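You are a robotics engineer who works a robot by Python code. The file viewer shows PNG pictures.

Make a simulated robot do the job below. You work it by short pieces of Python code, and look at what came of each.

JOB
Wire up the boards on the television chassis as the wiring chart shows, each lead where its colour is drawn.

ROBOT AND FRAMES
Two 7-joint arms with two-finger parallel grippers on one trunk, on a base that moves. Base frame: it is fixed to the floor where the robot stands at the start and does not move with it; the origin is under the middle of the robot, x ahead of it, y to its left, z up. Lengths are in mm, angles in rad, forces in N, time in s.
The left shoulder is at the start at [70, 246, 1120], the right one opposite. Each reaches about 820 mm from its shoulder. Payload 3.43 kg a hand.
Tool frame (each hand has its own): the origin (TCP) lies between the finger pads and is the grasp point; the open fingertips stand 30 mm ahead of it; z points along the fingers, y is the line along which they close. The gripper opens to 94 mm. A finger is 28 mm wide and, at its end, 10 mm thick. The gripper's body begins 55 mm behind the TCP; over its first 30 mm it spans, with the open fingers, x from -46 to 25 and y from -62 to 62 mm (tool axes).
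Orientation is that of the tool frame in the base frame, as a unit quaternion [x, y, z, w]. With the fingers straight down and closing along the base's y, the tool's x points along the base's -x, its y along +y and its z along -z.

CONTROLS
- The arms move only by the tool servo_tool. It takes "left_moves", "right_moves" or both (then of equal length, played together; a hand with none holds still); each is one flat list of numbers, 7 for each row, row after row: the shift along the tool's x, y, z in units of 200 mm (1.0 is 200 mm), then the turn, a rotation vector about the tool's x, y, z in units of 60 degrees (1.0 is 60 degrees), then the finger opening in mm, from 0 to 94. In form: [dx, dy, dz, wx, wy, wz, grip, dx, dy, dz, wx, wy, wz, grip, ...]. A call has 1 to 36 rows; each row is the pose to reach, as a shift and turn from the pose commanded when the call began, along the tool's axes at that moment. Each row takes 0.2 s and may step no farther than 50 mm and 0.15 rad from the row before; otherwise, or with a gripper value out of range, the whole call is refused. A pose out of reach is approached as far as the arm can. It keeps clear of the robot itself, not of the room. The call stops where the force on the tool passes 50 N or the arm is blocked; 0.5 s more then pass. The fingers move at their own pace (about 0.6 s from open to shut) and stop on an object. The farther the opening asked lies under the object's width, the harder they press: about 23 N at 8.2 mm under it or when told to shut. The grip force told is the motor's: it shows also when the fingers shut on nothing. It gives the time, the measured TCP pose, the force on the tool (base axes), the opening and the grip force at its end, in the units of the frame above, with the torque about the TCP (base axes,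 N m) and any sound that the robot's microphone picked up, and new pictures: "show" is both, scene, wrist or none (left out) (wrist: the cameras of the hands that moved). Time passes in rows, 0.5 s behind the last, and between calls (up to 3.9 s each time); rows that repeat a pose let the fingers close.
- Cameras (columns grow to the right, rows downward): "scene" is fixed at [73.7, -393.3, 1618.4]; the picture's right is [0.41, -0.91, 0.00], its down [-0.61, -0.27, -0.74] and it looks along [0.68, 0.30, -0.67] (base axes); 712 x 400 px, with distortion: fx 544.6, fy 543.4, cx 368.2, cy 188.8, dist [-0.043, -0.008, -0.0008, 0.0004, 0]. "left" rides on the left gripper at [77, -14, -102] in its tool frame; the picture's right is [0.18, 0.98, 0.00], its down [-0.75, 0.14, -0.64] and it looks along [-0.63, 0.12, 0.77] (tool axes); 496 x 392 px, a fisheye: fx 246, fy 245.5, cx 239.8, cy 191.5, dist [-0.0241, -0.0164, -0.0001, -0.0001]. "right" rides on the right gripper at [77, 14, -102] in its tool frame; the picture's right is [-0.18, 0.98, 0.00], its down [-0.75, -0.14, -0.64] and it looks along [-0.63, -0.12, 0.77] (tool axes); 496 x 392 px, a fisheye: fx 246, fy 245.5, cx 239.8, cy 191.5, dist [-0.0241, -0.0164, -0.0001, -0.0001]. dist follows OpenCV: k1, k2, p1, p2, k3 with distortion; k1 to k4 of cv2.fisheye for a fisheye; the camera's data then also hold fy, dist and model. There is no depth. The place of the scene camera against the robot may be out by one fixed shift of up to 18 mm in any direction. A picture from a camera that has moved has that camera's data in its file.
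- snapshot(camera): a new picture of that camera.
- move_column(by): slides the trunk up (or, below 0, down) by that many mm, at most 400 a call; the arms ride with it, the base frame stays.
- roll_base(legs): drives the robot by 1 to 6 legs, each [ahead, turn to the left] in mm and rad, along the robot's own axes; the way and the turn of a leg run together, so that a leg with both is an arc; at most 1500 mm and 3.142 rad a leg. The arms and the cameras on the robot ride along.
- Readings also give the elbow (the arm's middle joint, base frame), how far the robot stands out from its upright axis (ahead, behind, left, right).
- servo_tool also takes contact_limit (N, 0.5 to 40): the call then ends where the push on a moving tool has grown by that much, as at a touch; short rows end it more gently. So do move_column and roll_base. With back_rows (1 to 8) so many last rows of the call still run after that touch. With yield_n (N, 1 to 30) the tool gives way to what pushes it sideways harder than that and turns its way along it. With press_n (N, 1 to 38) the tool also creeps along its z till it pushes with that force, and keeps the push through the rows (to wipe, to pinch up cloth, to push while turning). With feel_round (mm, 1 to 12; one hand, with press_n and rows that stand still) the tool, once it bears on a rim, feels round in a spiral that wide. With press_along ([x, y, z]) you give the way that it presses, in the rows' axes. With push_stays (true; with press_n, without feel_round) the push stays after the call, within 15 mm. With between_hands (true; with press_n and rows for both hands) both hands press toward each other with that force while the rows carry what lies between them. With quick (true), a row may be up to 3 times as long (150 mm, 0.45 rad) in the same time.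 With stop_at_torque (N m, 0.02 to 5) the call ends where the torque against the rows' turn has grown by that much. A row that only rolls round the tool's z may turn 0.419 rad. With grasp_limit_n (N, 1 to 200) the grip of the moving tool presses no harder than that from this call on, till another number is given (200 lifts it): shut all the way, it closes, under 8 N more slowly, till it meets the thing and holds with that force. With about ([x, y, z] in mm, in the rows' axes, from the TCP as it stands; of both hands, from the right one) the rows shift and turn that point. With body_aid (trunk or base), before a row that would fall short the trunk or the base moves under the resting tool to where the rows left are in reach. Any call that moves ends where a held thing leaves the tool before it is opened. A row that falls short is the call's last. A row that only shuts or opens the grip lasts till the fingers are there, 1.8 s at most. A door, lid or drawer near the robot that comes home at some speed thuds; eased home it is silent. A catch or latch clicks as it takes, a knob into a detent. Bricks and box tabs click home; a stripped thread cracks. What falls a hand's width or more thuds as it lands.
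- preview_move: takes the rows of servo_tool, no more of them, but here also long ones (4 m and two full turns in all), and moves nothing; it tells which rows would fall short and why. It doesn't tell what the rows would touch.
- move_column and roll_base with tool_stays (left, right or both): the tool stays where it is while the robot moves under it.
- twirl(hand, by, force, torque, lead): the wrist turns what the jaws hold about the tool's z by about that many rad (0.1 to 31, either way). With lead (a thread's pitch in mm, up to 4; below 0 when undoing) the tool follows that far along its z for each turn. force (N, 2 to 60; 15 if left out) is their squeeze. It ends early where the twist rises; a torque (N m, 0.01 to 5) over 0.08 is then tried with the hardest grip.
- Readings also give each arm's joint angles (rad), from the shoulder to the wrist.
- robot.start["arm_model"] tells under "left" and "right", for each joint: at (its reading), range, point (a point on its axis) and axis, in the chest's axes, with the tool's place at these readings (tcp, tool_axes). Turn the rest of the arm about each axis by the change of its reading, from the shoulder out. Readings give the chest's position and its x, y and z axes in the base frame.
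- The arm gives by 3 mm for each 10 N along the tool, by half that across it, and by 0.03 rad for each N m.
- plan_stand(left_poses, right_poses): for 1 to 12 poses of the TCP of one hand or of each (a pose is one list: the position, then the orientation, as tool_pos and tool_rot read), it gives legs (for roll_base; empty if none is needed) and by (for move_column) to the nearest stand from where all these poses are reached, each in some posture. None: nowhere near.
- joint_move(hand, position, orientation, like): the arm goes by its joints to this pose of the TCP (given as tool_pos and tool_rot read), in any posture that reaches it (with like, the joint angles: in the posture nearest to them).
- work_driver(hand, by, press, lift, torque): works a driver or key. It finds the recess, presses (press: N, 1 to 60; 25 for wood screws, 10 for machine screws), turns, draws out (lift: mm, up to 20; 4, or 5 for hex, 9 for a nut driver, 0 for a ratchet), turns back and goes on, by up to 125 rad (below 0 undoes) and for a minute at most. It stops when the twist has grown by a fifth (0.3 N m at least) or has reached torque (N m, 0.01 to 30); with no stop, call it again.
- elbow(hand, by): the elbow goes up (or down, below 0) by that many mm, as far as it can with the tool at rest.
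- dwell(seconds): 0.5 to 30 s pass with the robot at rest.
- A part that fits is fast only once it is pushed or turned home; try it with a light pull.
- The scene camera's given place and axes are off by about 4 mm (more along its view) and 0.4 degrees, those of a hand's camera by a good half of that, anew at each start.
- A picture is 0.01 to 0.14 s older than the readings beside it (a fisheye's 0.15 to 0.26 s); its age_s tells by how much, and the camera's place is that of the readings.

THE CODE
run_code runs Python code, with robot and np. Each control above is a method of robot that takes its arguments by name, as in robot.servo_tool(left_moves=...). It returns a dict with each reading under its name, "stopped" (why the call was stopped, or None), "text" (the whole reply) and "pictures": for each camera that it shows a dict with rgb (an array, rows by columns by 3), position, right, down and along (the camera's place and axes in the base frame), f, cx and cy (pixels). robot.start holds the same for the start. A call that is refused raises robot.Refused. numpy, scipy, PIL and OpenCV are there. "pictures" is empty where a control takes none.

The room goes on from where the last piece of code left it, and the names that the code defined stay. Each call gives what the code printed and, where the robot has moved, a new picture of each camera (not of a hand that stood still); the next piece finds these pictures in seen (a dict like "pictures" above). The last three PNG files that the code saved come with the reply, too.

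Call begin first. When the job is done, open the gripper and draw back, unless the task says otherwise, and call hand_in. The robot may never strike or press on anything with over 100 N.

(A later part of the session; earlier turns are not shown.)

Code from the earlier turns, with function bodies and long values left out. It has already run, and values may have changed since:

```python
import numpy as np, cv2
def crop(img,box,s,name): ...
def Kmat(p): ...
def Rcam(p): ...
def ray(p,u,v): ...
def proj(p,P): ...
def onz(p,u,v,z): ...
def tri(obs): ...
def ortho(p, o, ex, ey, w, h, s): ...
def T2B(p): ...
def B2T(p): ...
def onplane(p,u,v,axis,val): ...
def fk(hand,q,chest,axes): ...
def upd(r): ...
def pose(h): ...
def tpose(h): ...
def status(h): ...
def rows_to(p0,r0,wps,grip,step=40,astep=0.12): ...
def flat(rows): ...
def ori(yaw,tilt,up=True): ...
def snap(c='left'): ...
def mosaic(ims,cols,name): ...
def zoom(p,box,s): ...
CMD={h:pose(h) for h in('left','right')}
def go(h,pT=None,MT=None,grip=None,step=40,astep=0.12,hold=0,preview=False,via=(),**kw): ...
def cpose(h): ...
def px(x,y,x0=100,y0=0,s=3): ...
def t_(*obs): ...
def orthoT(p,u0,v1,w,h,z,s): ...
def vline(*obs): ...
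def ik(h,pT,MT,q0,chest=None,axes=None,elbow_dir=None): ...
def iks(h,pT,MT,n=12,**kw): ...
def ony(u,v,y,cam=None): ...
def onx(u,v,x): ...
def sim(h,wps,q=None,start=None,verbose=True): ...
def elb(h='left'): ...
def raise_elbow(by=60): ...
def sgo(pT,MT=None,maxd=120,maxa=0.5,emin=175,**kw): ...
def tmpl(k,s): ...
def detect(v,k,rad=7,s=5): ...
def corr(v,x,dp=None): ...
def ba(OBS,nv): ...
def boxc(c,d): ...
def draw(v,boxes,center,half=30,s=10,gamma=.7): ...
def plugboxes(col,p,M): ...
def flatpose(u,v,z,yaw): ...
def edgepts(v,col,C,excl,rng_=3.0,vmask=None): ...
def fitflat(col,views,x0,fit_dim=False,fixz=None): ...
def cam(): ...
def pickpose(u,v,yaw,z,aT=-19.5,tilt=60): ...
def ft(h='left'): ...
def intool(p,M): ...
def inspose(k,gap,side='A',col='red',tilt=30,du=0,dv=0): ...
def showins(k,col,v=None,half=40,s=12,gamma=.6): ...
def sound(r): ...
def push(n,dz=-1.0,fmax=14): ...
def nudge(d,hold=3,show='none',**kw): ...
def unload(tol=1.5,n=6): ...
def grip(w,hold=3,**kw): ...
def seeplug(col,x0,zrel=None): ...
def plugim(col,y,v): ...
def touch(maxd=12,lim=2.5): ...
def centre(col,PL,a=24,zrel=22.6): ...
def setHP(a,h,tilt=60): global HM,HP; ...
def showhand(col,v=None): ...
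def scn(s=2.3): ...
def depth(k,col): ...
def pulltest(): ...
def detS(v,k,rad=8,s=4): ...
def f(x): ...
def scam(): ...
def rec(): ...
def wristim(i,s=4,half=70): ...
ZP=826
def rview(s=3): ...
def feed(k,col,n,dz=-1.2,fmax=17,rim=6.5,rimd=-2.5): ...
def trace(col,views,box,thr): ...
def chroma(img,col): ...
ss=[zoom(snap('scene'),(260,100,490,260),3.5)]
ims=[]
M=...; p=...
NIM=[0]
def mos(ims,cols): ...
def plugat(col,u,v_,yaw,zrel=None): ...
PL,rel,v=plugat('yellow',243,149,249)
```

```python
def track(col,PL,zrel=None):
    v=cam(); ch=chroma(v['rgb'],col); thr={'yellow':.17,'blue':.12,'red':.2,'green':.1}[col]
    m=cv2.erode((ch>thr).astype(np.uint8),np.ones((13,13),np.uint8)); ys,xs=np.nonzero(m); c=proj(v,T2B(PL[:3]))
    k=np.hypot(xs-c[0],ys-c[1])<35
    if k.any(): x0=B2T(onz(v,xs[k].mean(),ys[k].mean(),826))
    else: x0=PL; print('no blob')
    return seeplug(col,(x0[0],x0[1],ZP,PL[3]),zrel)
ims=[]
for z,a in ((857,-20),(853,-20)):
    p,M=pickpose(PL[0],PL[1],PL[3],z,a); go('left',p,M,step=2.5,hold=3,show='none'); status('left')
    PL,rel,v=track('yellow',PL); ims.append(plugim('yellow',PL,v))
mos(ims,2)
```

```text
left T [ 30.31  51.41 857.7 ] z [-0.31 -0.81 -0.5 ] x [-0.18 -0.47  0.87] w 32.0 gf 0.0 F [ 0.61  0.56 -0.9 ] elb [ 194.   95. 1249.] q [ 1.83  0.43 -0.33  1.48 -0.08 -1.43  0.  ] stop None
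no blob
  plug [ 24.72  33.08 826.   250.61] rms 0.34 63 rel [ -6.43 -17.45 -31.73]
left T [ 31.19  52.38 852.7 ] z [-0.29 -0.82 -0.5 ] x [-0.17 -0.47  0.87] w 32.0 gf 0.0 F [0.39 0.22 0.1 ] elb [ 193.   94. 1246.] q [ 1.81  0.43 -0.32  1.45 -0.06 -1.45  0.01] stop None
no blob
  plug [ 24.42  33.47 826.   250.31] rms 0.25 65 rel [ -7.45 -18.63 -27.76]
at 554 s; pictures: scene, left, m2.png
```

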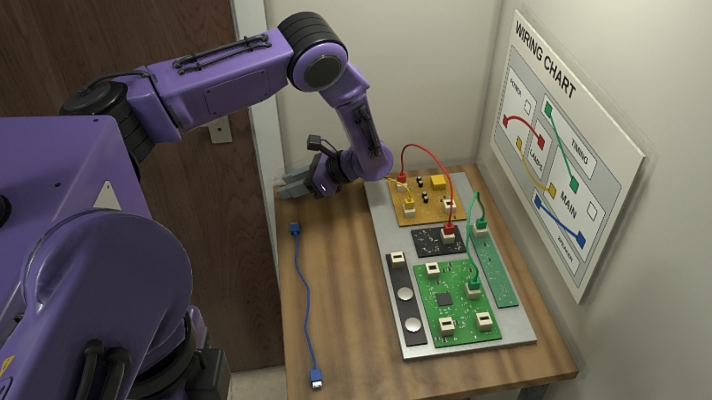

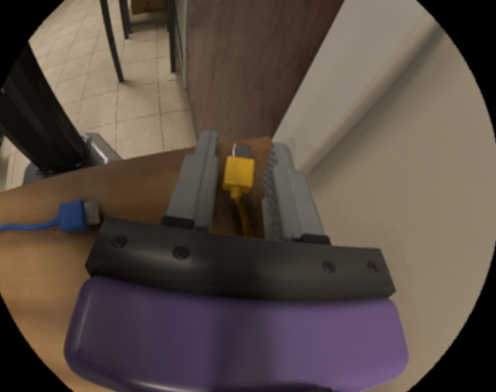

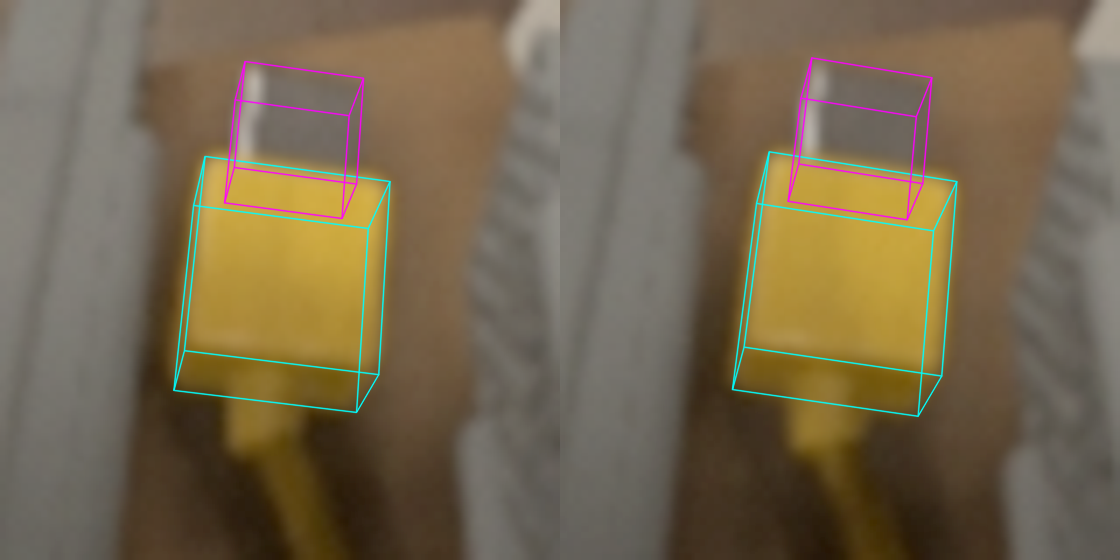

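```python
touch()
PL,rel,v=centre('yellow',PL,24,22.6); status('left'); ims=[plugim('yellow',PL,v)]
nudge([0,0,0.4]); grip(0,4); setHP(23,22.4); ims.append(showhand('yellow'))
nudge([6,10,35],hold=1,step=10); status('left'); ims.append(showhand('yellow'))
mos(ims,3)
```

```text
stopped: stopped in row 9 (left hand): the force on the tool changed by as much as was asked; the c
  touch True 847.7 F [-0.22  0.39  3.6 ] T [-0.09 -0.05  0.01] lever [ 13.18 -25.38]
  after [ 31.98  51.03 848.1 ] [ 0.42 -0.28 -0.2 ]
  plug [ 24.32  32.99 826.93 249.94] rms 0.29 67 rel [ -8.19 -18.05 -22.6 ]
  shift [0.04 4.49]
  plug [ 23.13  32.57 825.43 251.02] rms 0.25 67 rel [ -7.69 -22.87 -22.6 ]
left T [ 31.07  55.82 848.3 ] z [-0.29 -0.82 -0.5 ] x [-0.16 -0.47  0.87] w 32.0 gf 0.0 F [-0.83  0.19  0.3 ] elb [ 194.   96. 1240.] q [ 1.79  0.44 -0.31  1.42 -0.05 -1.46  0.01] stop None
grip 16.9 23.2 [-0.44  0.05 -0.2 ]
left T [ 35.39  65.43 883.5 ] z [-0.29 -0.82 -0.5 ] x [-0.17 -0.47  0.87] w 16.9 gf 22.7 F [-0.45  0.41 -0.5 ] elb [ 199.   95. 1269.] q [ 1.9   0.41 -0.35  1.48 -0.03 -1.51  0.02] stop None
at 562 s; pictures: scene, left, m3.png
```

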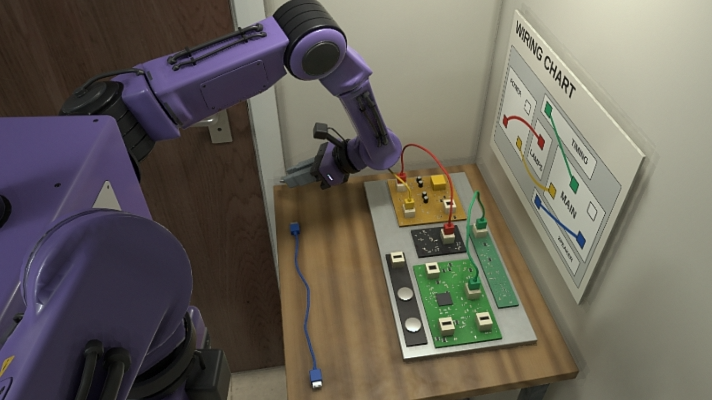

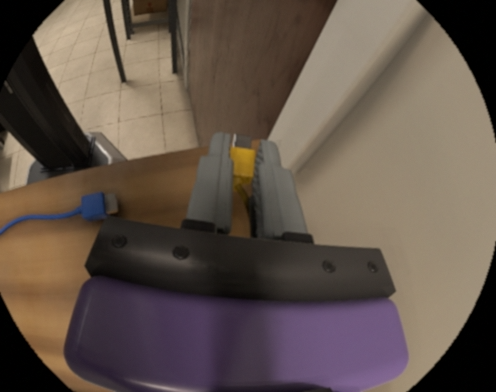

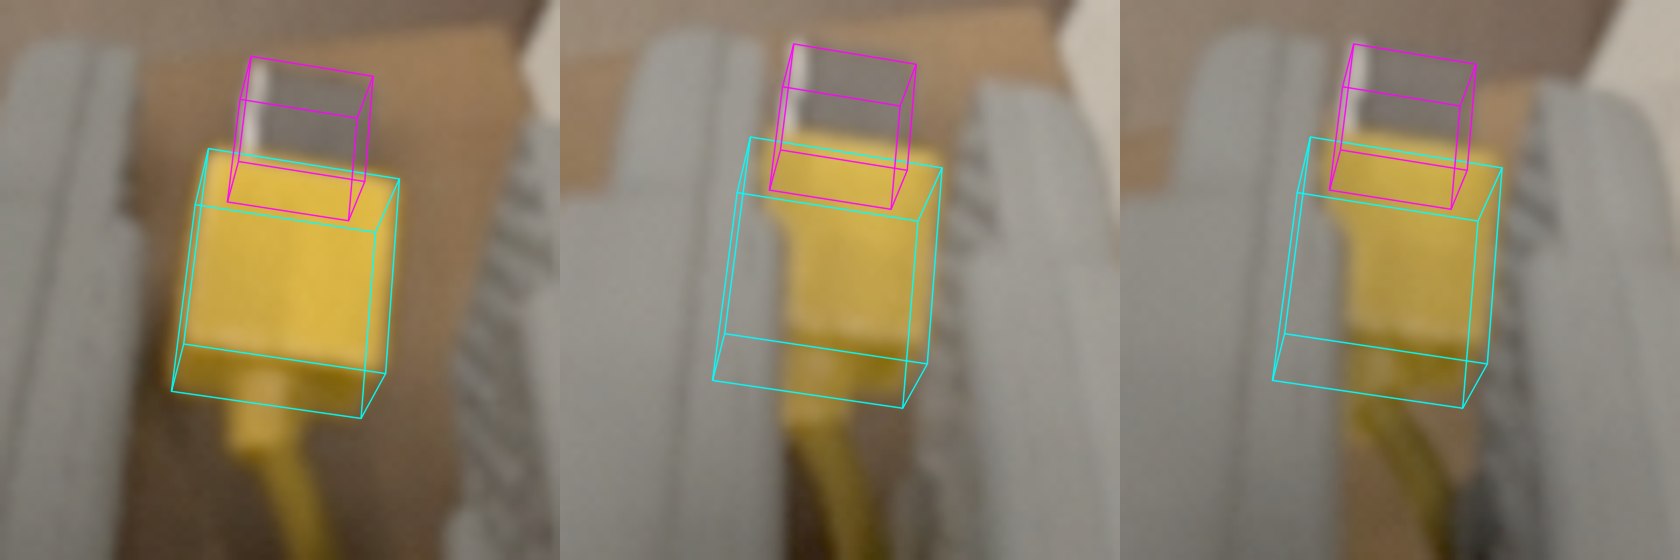

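```python
setHP(23.8,22.4)
pg,Mg=inspose('yelR',35,col='yellow',dv=-22); print(pg)
path=[([90,110,930],ori(255,35,True)),([190,150,945],ori(290,10,True)),([280,205,945],ori(160,8,False)),(pg,Mg)]
sim('left',path); ims=[]
for p,M in path:
    if elb()[0]>385: raise_elbow(30)
    sgo(p,M,maxa=0.25,maxd=70,step=12,astep=.07); status('left'); ims.append(scn())
ims+=[showhand('yellow'),rview()]; mos(ims,3)
```

```text
[328.27 260.42 934.61]
  sim [ 90. 110. 930.] q [ 2.32  0.41 -0.37  1.76 -0.07 -1.21 -0.03] elb [ 194.   49. 1367.] wr [ 118.  215. 1086.] cam [ 103.  102. 1058.]
  sim [190. 150. 945.] q [ 2.54  0.3  -0.34  2.03  0.13 -0.73  0.29] elb [ 218.   12. 1420.] wr [ 179.  181. 1132.] cam [ 223.  101. 1059.]
  sim [280. 205. 945.] q [ 2.44 -0.22 -0.22  2.03  0.54 -0.51  1.1 ] elb [ 373.   17. 1409.] wr [ 305.  196. 1133.] cam [ 370.  188. 1035.]
  sim [328.27 260.42 934.61] q [ 2.11 -0.71 -0.45  1.63  0.62 -0.93  1.93] elb [ 493.    4. 1305.] wr [ 423.  259. 1099.] cam [446. 274. 985.]
  min lim -0.30 elb_u 194 wr_u 96 cam_u 72 q6 0.51 err 0.0
left T [ 91.99 110.36 929.1 ] z [-0.14 -0.55 -0.82] x [-0.21 -0.79  0.57] w 16.9 gf 22.6 F [-0.17 -0.25 -0.2 ] elb [ 197.   48. 1367.] q [ 2.31  0.4  -0.38  1.76 -0.06 -1.2  -0.04] stop None
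left T [190.71 149.71 943.5 ] z [ 0.06 -0.16 -0.99] x [ 0.34 -0.92  0.17] w 16.9 gf 23.5 F [ 0.08 -0.06 -0.3 ] elb [ 221.   11. 1420.] q [ 2.54  0.3  -0.34  2.03  0.13 -0.72  0.29] stop None
left T [280.28 204.95 946.5 ] z [-0.13  0.05 -0.99] x [ 0.93 -0.34 -0.14] w 16.9 gf 22.9 F [-0.39  0.86  0.5 ] elb [ 372.   18. 1411.] q [ 2.44 -0.23 -0.22  2.03  0.55 -0.52  1.09] stop None
left T [327.41 259.49 933.5 ] z [-0.5   0.01 -0.87] x [ 0.87 -0.01 -0.5 ] w 16.9 gf 23.1 F [ 0.14 -1.41  0.8 ] elb [ 411.   42. 1354.] q [ 2.23 -0.33 -0.07  1.64 -0.11 -0.91  2.42] stop None
at 580 s; pictures: scene, left, m4.png
```

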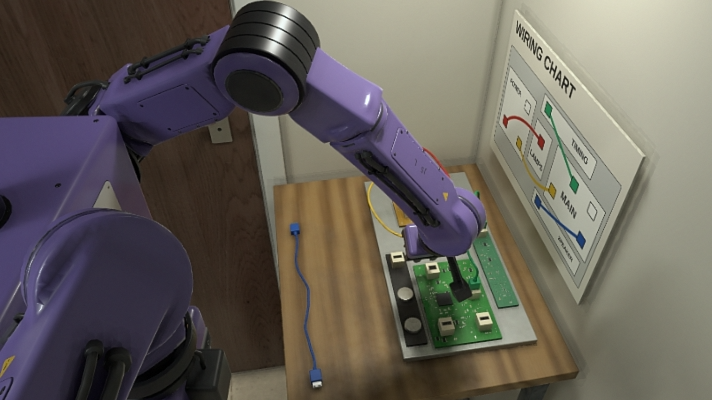

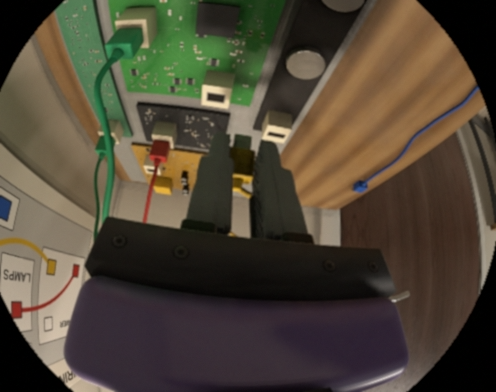

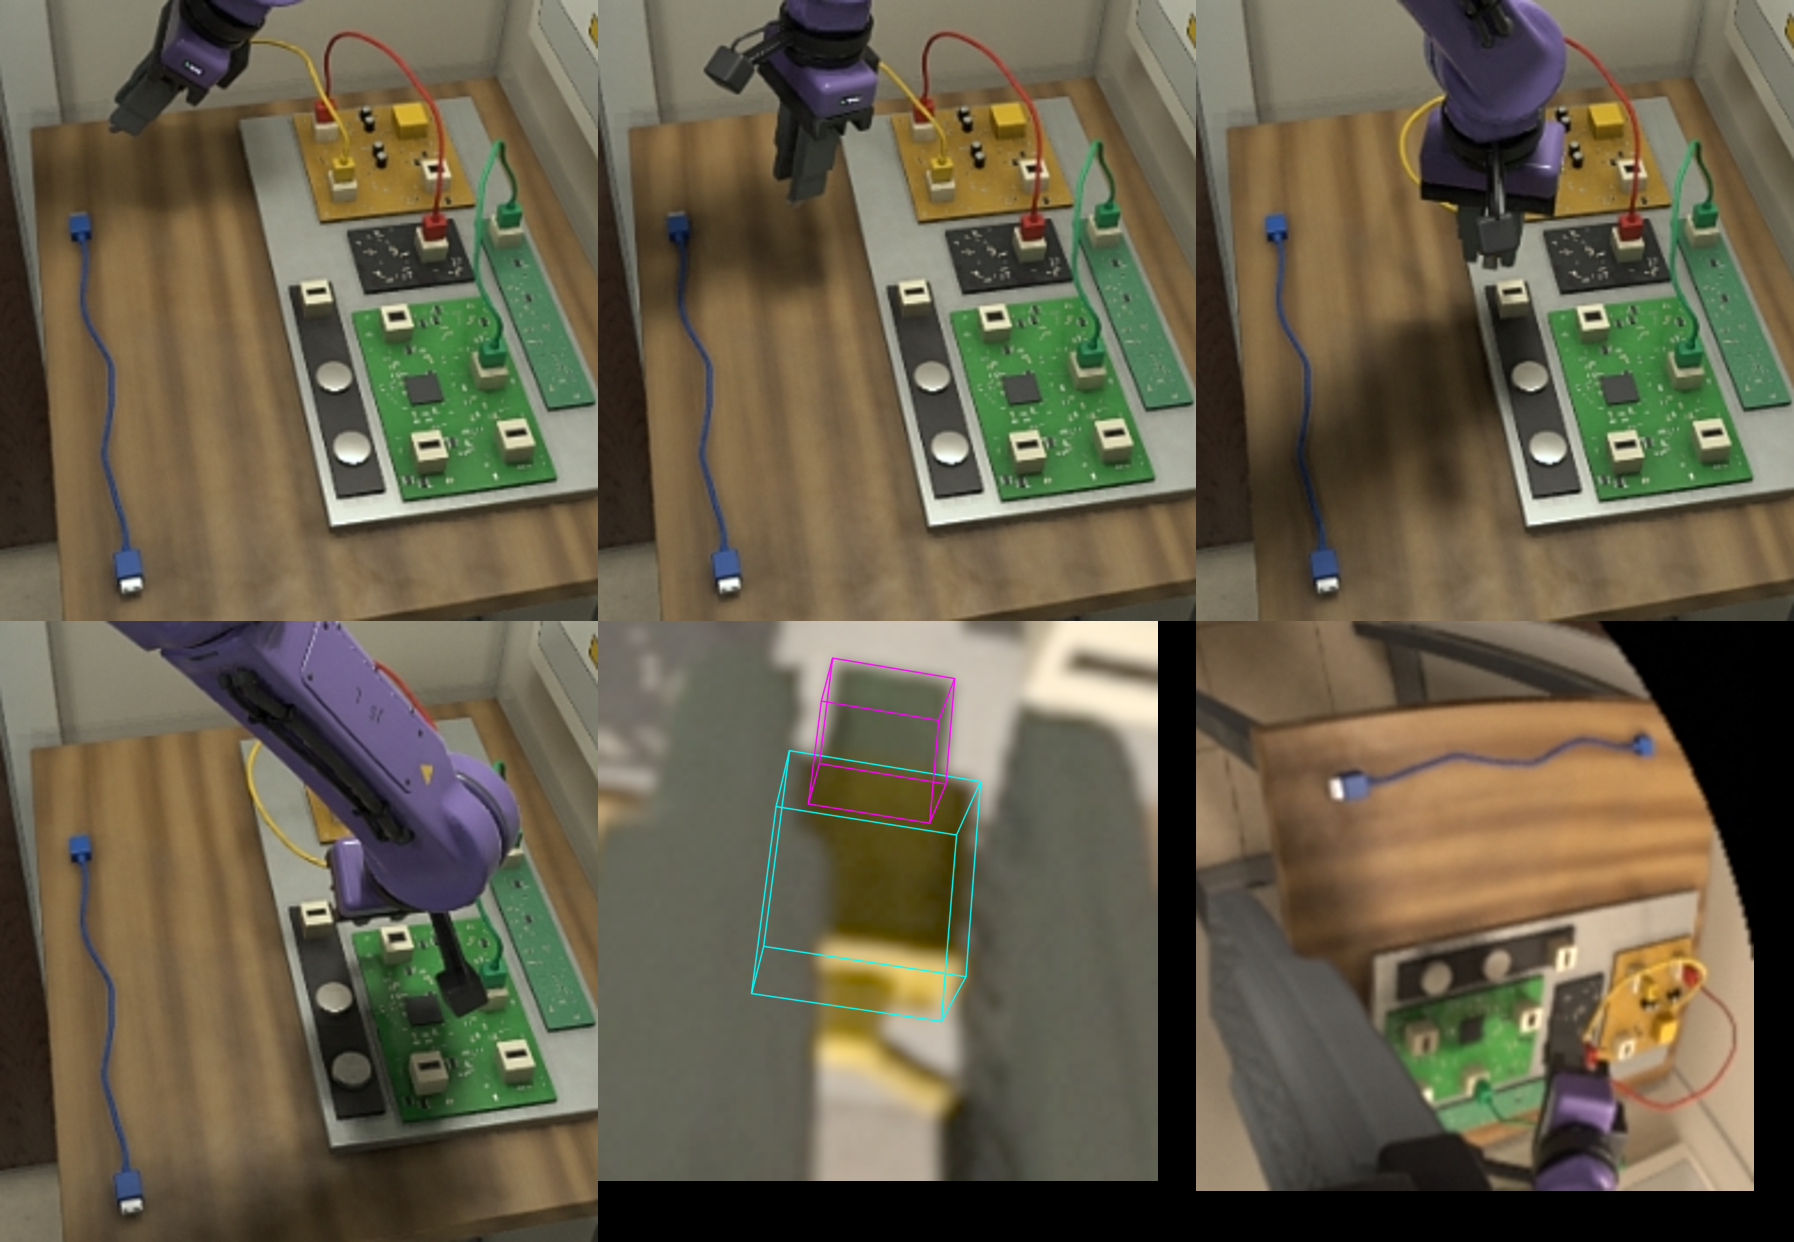

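```python
setHP(23.4,22.6)
p,M=inspose('yelR',16,col='yellow'); go('left',p,M,step=5,hold=2,show='none'); print(depth('yelR','yellow'))
p,M=inspose('yelR',4,col='yellow'); go('left',p,M,step=3,hold=3,show='none'); print(depth('yelR','yellow')); status('left')
mos(showins('yelR','yellow',s=10),2)
```

```text
[-1.18  0.86 16.22]
[0.73 0.65 4.06]
left T [329.14 282.94 903.3 ] z [-0.5   0.01 -0.87] x [ 0.87 -0.01 -0.5 ] w 16.9 gf 22.9 F [-0.39 -0.58 -0.1 ] elb [ 399.   66. 1325.] q [ 2.09 -0.26 -0.06  1.49 -0.18 -0.95  2.48] stop None
at 583 s; pictures: scene, left, m5.png
```

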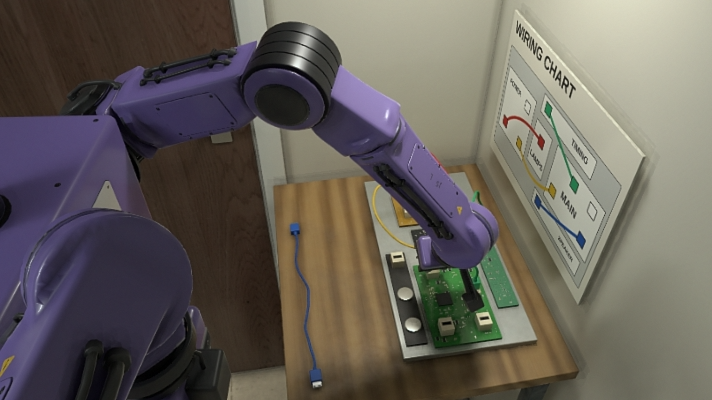

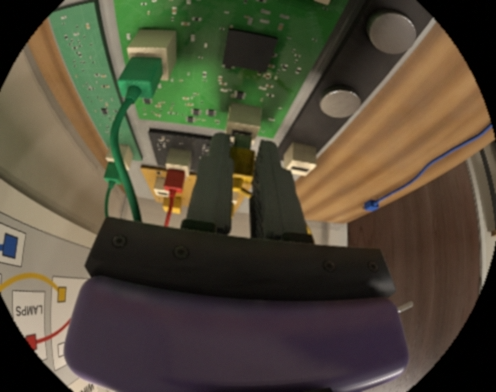

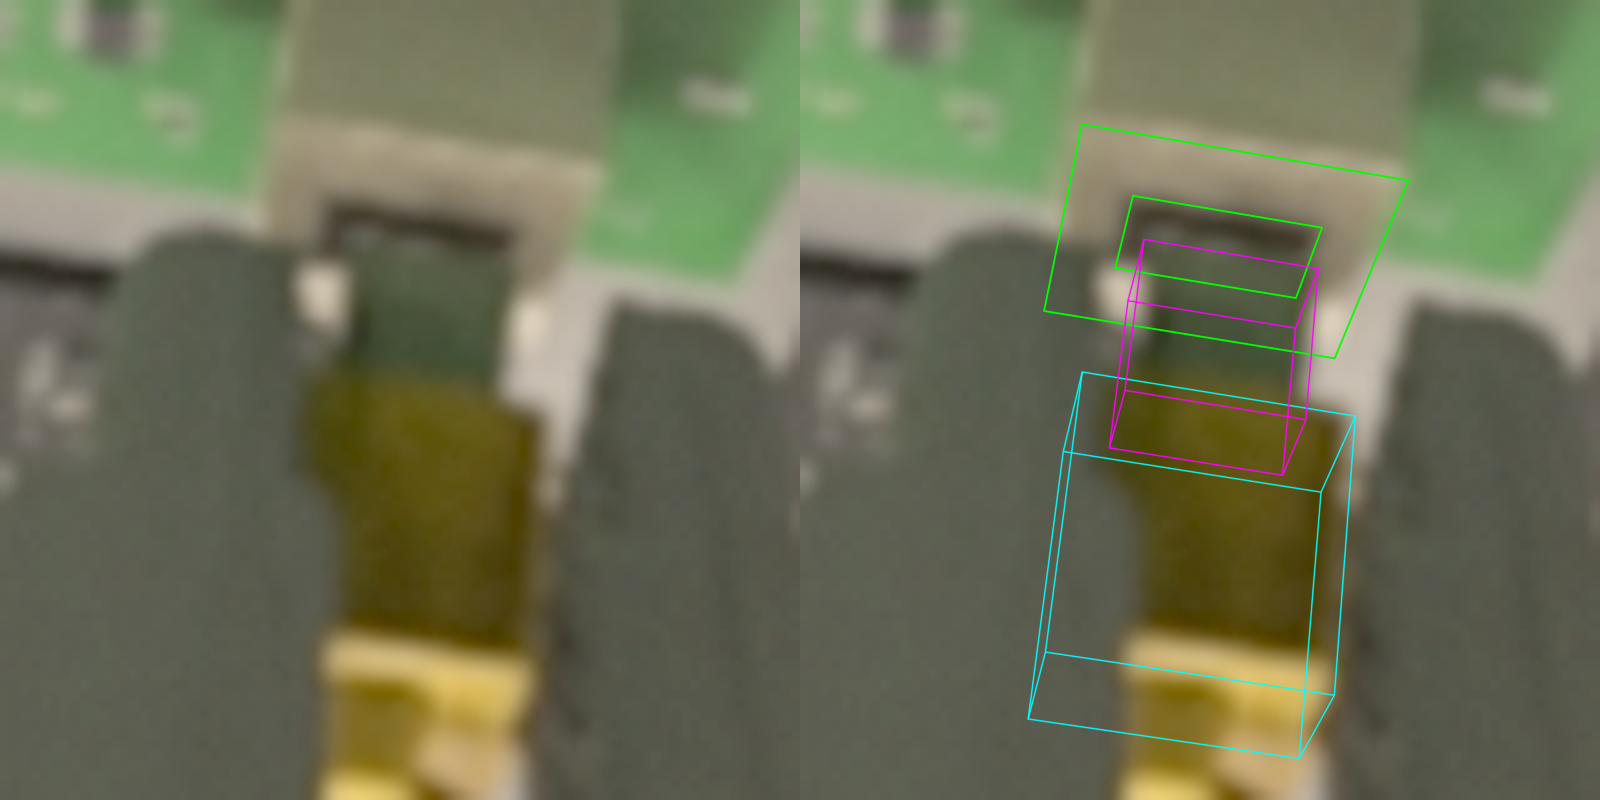

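```python
nudge([-0.2,0.8,0])
print(feed('yelR','yellow',28))
mos(showins('yelR','yellow',s=8),2)
```

```text
tip [-1.56  0.59  2.96] F [-0.94 -0.34  0.2 ] lever 28 []
tip [ 0.44 -0.01  1.46] F [-0.06  0.64  0.6 ] lever 0 []
tip [0.15 2.1  0.66] F [ 0.31 -0.44  0.2 ] lever 39 []
tip [-0.12  2.02  0.33] F [-2.66  0.68  2.3 ] lever 66 []
tip [ 0.13  0.41 -0.77] F [-2.47  1.16  1.3 ] lever 85 []
tip [ 0.08  0.32 -0.87] F [-1.75  0.44  3.1 ] lever 41 []
tip [-1.34  0.77 -2.89] F [-1.59  1.41  3.8 ] lever 35 []
tip [-0.15  0.71 -3.37] F [-0.8  -0.31  2.  ] lever 61 []
tip [-0.09  0.67 -5.39] F [0.08 0.31 3.4 ] lever 39 []
tip [-0.7   0.09 -5.54] F [-0.67  0.44  5.4 ] lever 33 []
tip [-0.79  0.11 -5.8 ] F [-0.64 -0.78  6.6 ] lever 32 []
tip [ 0.1   0.34 -6.66] F [-1.03 -0.28  8.9 ] lever 26 []
tip [ 0.13  0.39 -7.11] F [-1.44 -0.    9.8 ] lever 28 []
tip [-1.12  1.35 -7.29] F [-0.3  -0.28 12.4 ] lever 23 []
tip [ -0.75  -0.04 -10.31] F [-1.13 -1.17  9.5 ] lever 25 []
tip [ -0.28   0.85 -10.81] F [-1.36 -1.14  9.1 ] lever 23 ['heard: snap']
tip [ -0.12   1.79 -12.16] F [-1.05 -1.22 10.7 ] lever 23 []
tip [ -0.09   1.84 -12.21] F [-1.16 -0.31 14.2 ] lever 19 []
tip [ -0.11   1.72 -12.25] F [-1.69  0.16 14.9 ] lever 16 []
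tip [ -0.09   1.81 -12.22] F [-1.86  0.99 17.9 ] lever 15 []
True
at 602 s; pictures: scene, left, m6.png
```

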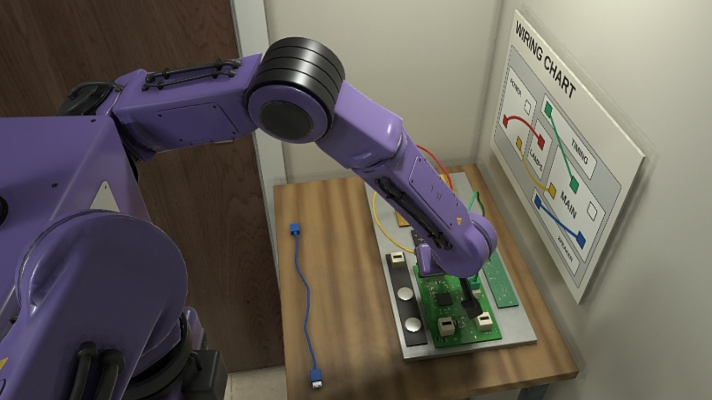

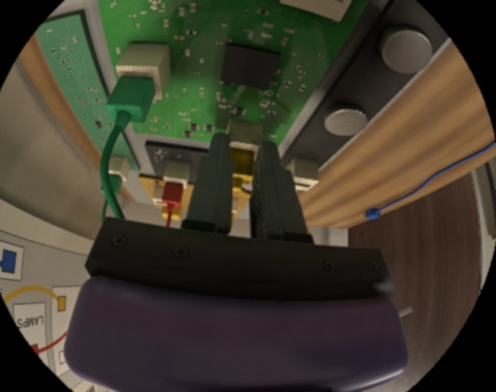

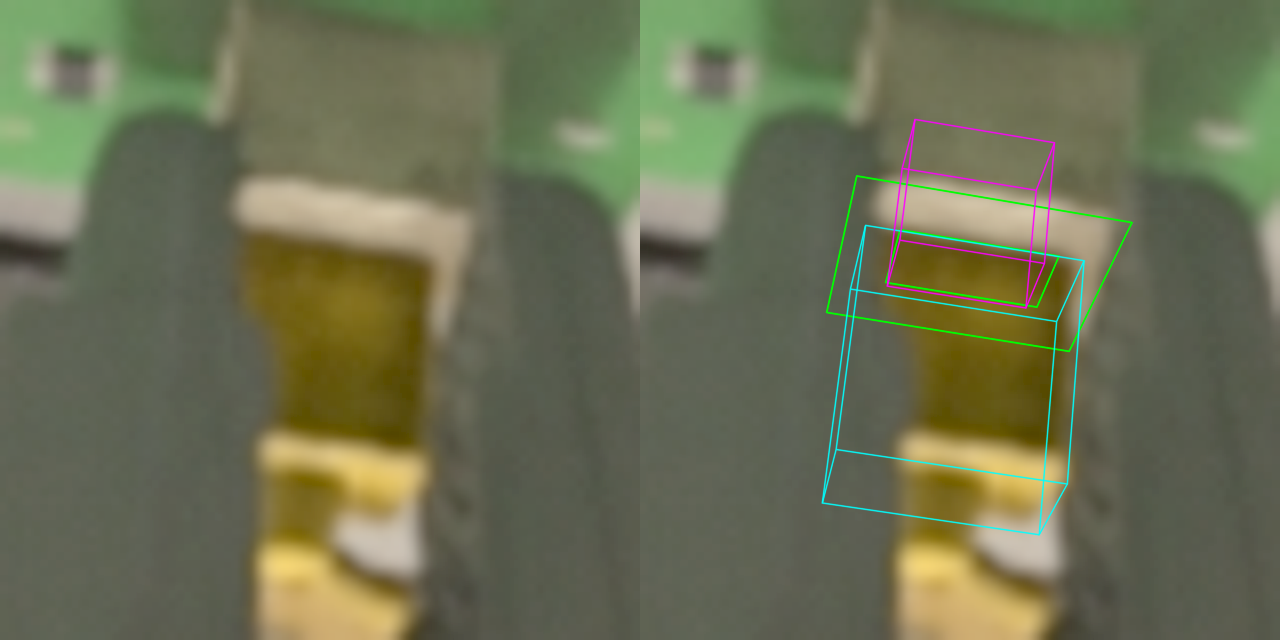

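```python
pulltest(); grip(30); CMD['left']=pose('left')
ims=showins('yelR','yellow',s=7)[:1]
nudge([30,-2,20],hold=1,step=8); nudge([25,-35,40],hold=0,step=15); print(ft()[0])
sgo([420,190,975],ori(180,20,False),hold=2); status('left')
v=cam(); sv=scam(); rv=snap('right')
mos(ims+[zoom(sv,(330,110,520,330),3),zoom(v,(100,60,400,260),2.5),rview(3.5)],2)
```

```text
unloaded [328.44 284.24 887.  ] [ 0.16  0.61 -0.6 ]
pull [-0.28 -0.42 -2.6 ] dz 0.0 []
grip 29.9 0.0 [-1.05 -0.5  -0.6 ]
[ 0.36  0.   -0.1 ]
left T [419.09 188.38 977.2 ] z [-0.34  0.   -0.94] x [ 0.94  0.   -0.34] w 29.9 gf 0.1 F [-0.14 -0.03 -0.1 ] elb [ 382.    4. 1419.] q [ 2.49 -0.22  0.28  1.87 -0.18 -0.94  2.65] stop None
at 612 s; pictures: scene, left, m7.png
```

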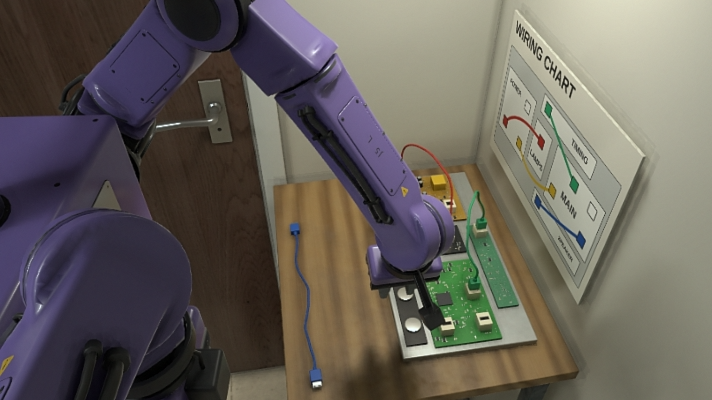

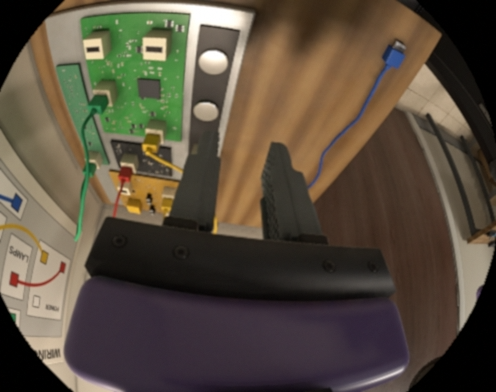

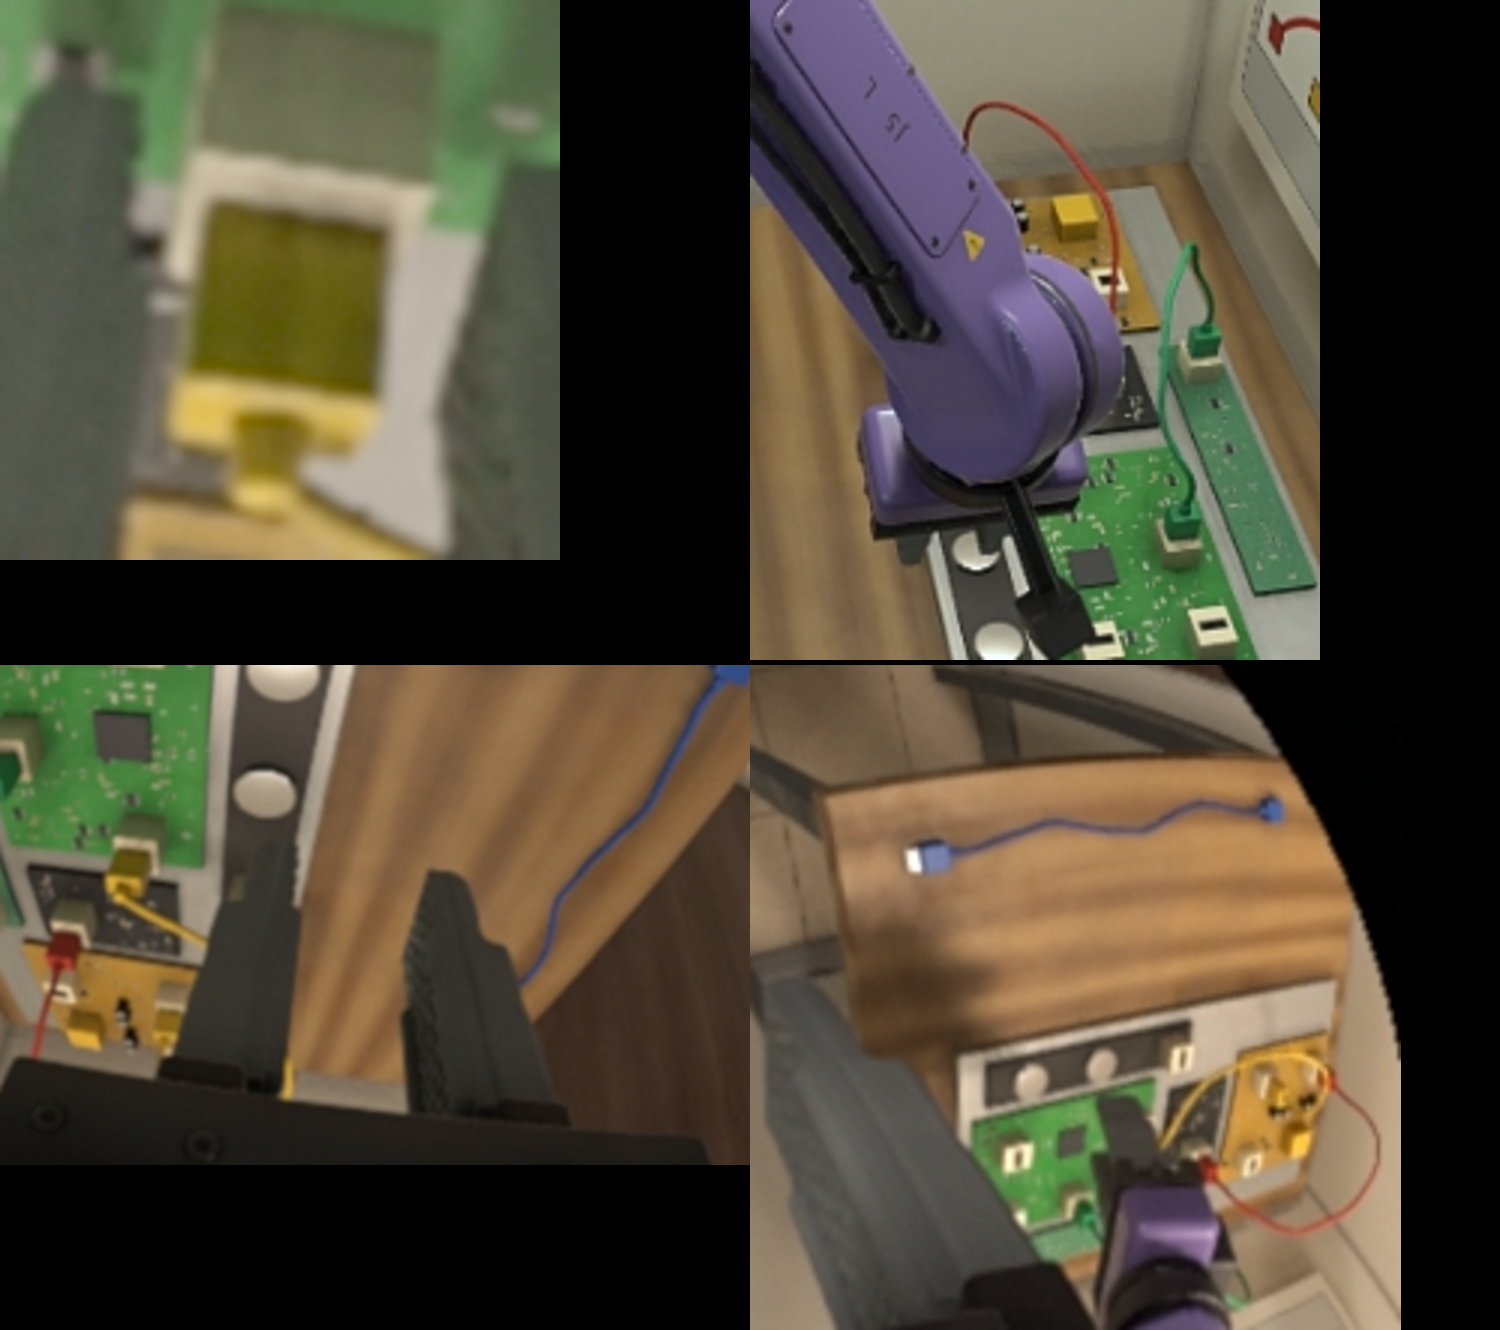

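```python
sgo([340,130,1010],ori(120,0,False),maxa=.3); sgo([250,130,1010],ori(90,0,False),maxa=.3,hold=2,grip=90); nudge([0,0,0]); status('left')
v=cam(); sv=scam()
mos([zoom(v,(100,40,420,260),3),zoom(sv,(330,110,520,330),3)],2)
```

```text
elbow [ 167.  -35. 1437.] -> [ 258.  -51. 1471.]
left T [ 249.72  128.88 1009.4 ] z [-0.  0. -1.] x [ 0. -1. -0.] w 90.2 gf 0.1 F [-0.22  0.39 -0.3 ] elb [ 171.  -75. 1455.] q [ 2.92  0.45 -0.16  2.31 -0.51 -0.73  0.66] stop None
at 622 s; pictures: scene, left, m8.png
```

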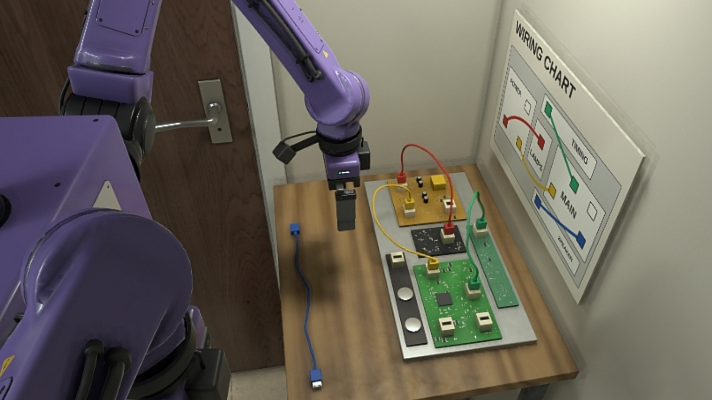

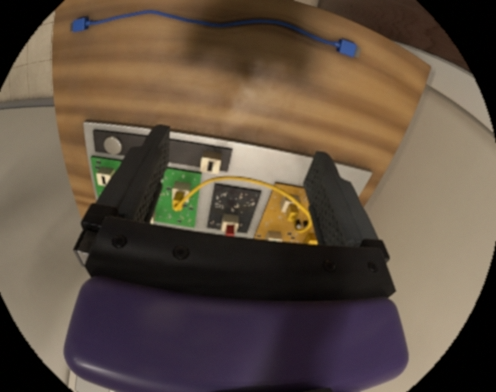

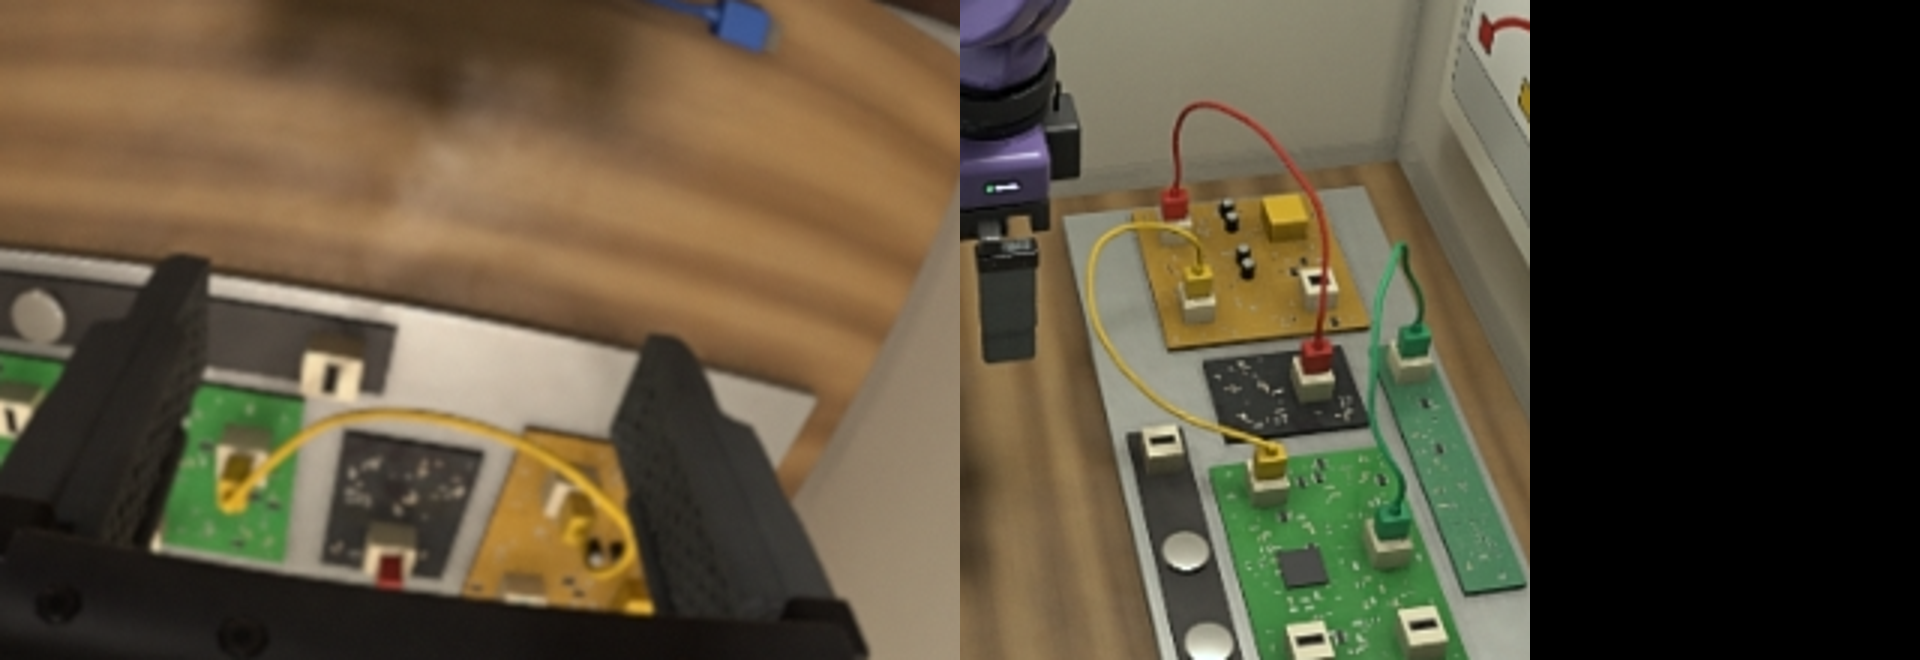

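```python
from scipy.interpolate import interp1d
A_=np.array([(232,497),(262,465),(300,432),(340,415),(400,414),(460,422),(520,443),(570,475),(615,515),(630,545),(618,572),(598,572)])/3+[99.5,39.5]
B_=(np.array([(1268,445),(1240,435),(1200,422),(1160,402),(1125,370),(1098,325),(1091,280),(1100,243),(1130,227),(1170,226),(1194,236),(1200,260)])-[960,0])/3+[329.5,109.5]
Bi=interp1d(np.arange(len(B_)),B_,axis=0)(np.linspace(0,len(B_)-1,200))
YC=[]
for a in A_:
    c=[tri([(v,*a),(sv,*b)]) for b in Bi]; c=[(e[0],B2T(X)) for X,e in c if 860<X[2]<1010]; e,X=min(c,key=lambda t:t[0]); YC.append(X); print(X.round(),e)
```

```text
[289. 180. 979.] 0.0
[292. 251. 887.] 0.0
[277. 207. 917.] 0.0
[264. 224. 883.] 0.2
[244. 199. 910.] 0.1
[225. 191. 919.] 0.2
[205. 192. 925.] 0.1
[188. 196. 932.] 0.1
[167. 209. 934.] 0.1
[150. 231. 926.] 0.1
[144. 254. 919.] 0.2
[164. 235. 938.] 0.1
at 622 s; pictures: none, as the robot has not moved
```

```python
sgo([225,150,925],ori(90,0,False),grip=30); status('left')
sgo([225,215,925],step=8,maxd=40,hold=1); print(ft()[0]); ims=[scn()]
sgo([222,268,935],step=8,maxd=30,hold=4); print(ft()[0]); ims.append(scn())
sgo([225,150,935],step=15,maxd=60,hold=3); ims.append(scn()); status('left'); mos(ims,3)
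```

```text
elbow [ 171.  -75. 1455.] -> [ 216.  -67. 1472.]
left T [226.22 147.55 927.  ] z [-0. -0. -1.] x [ 0. -1.  0.] w 30.3 gf 0.1 F [-0.72 -0.36 -0.9 ] elb [ 209.    5. 1421.] q [ 2.56  0.34 -0.22  2.18 -0.37 -0.41  0.32] stop None
[-0.36  0.72  0.8 ]
[-0.3  -0.28 -0.6 ]
left T [225.01 150.63 935.4 ] z [-0. -0. -1.] x [ 0. -1.  0.] w 30.3 gf 0.1 F [-0.03 -0.58  0.1 ] elb [ 205.    1. 1426.] q [ 2.59  0.35 -0.22  2.18 -0.36 -0.45  0.34] stop None
at 634 s; pictures: scene, left, m9.png
```

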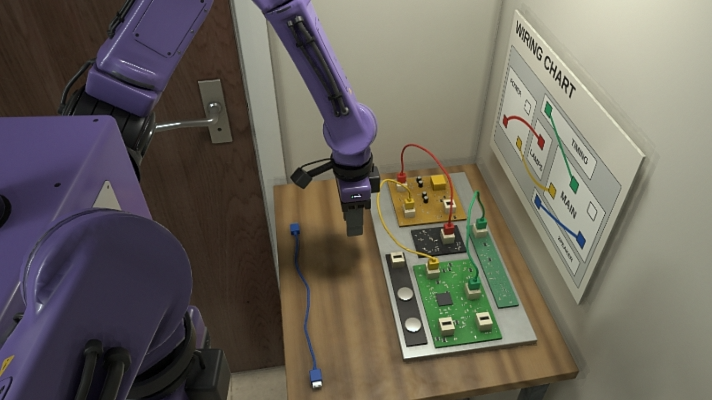

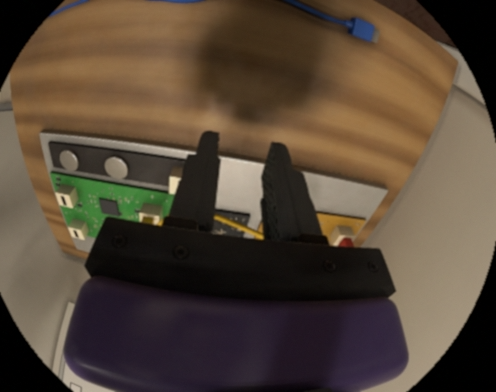

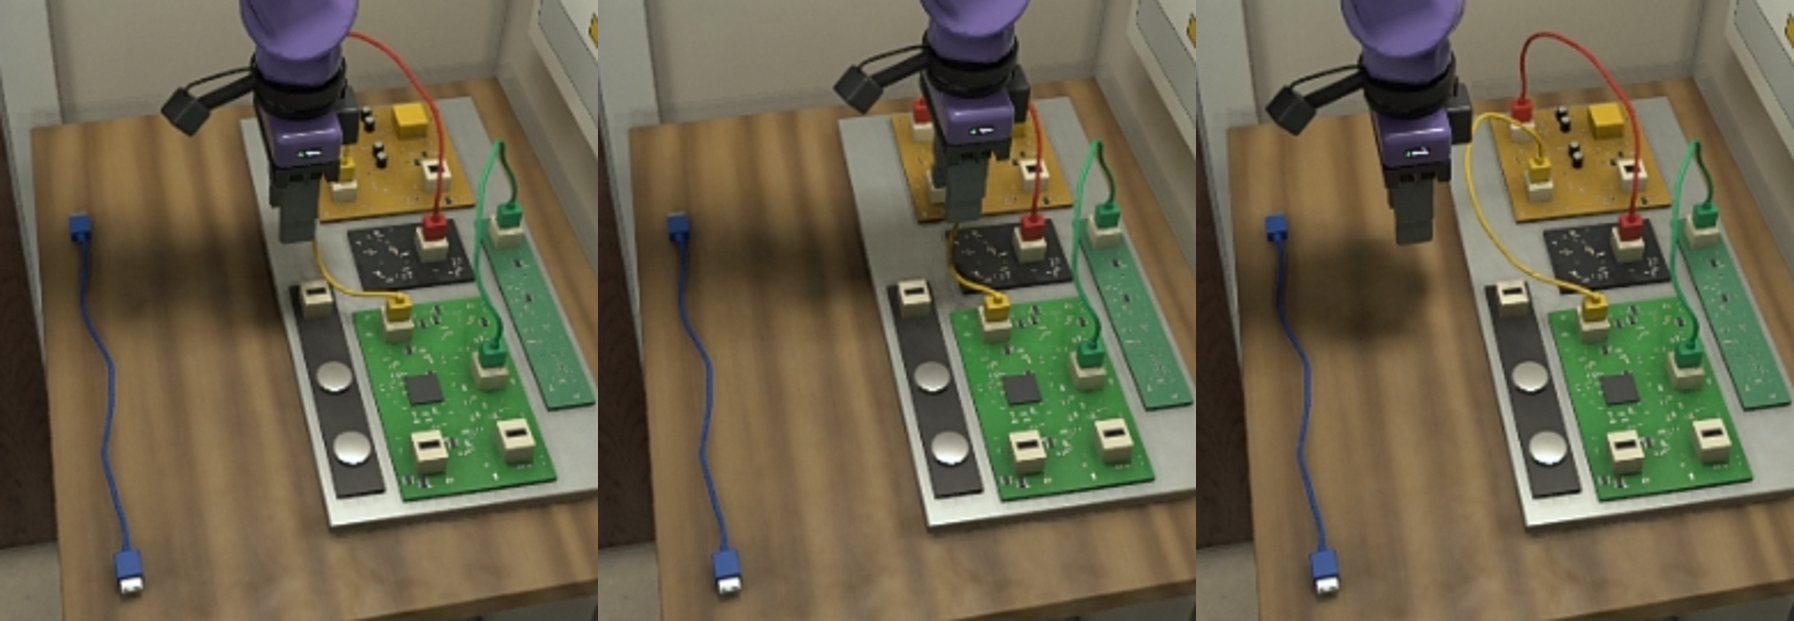

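```python
path=[([310,120,955],ori(315,15,True)),([400,85,935],ori(355,40,True)),([446,51,890],ori(1.5,60,True))]
sim('left',path)
for p,M in path:
    sgo(p,M,maxa=0.25,maxd=70,step=25,grip=32,emin=160); status('left')
nudge([0,0,0])
PL,rel,v=seeplug('blue',(471,51,ZP,1.5)); ims=[plugim('blue',PL,v)]
mos(ims,1)
```

```text
sim [310. 120. 955.] q [ 2.6   0.27 -0.09  2.19  0.16 -0.67  0.91] elb [ 232.    1. 1434.] wr [ 275.  155. 1139.] cam [ 354.   96. 1073.]
  sim [400.  85. 935.] q [ 2.48  0.71  0.02  2.33  0.43 -0.34  0.97] elb [ 123.    7. 1365.] wr [ 278.   96. 1081.] cam [ 394.  100. 1062.]
  sim [446.  51. 890.] q [ 1.8   1.19  0.47  2.28  0.39 -0.24  0.62] elb [  43.  -19. 1212.] wr [282.  47. 985.] cam [ 396.   64. 1007.]
  min lim 0.18 elb_u 43 wr_u 230 cam_u 249 q6 0.23 err 0.0
left T [308.71 119.09 956.5 ] z [ 0.18 -0.18 -0.97] x [ 0.68 -0.69  0.25] w 32.6 gf 0.1 F [0.58 0.33 0.4 ] elb [ 236.   -0. 1435.] q [ 2.61  0.26 -0.09  2.2   0.17 -0.66  0.9 ] stop None
  elbow [ 160.    9. 1392.] -> [ 249.   22. 1420.]
left T [399.33  85.14 934.5 ] z [ 0.64 -0.06 -0.77] x [ 0.77 -0.07  0.64] w 32.6 gf 0.0 F [-0.08  0.42  0.9 ] elb [ 215.   29. 1404.] q [ 2.46  0.36 -0.07  2.33  1.25 -0.59  0.43] stop None
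  elbow [ 153.   39. 1344.] -> [ 272.   66. 1371.]
left T [445.31  50.62 889.8 ] z [ 0.86  0.02 -0.5 ] x [0.5  0.01 0.87] w 32.6 gf 0.1 F [ 0.72 -0.36  0.1 ] elb [ 242.   89. 1317.] q [ 2.06  0.3  -0.03  2.28  1.92 -1.09  0.01] stop None
  plug [470.94  51.39 826.     1.76] rms 0.27 52 rel [ 24.88   1.43 -64.73]
at 648 s; pictures: scene, left, m10.png
```

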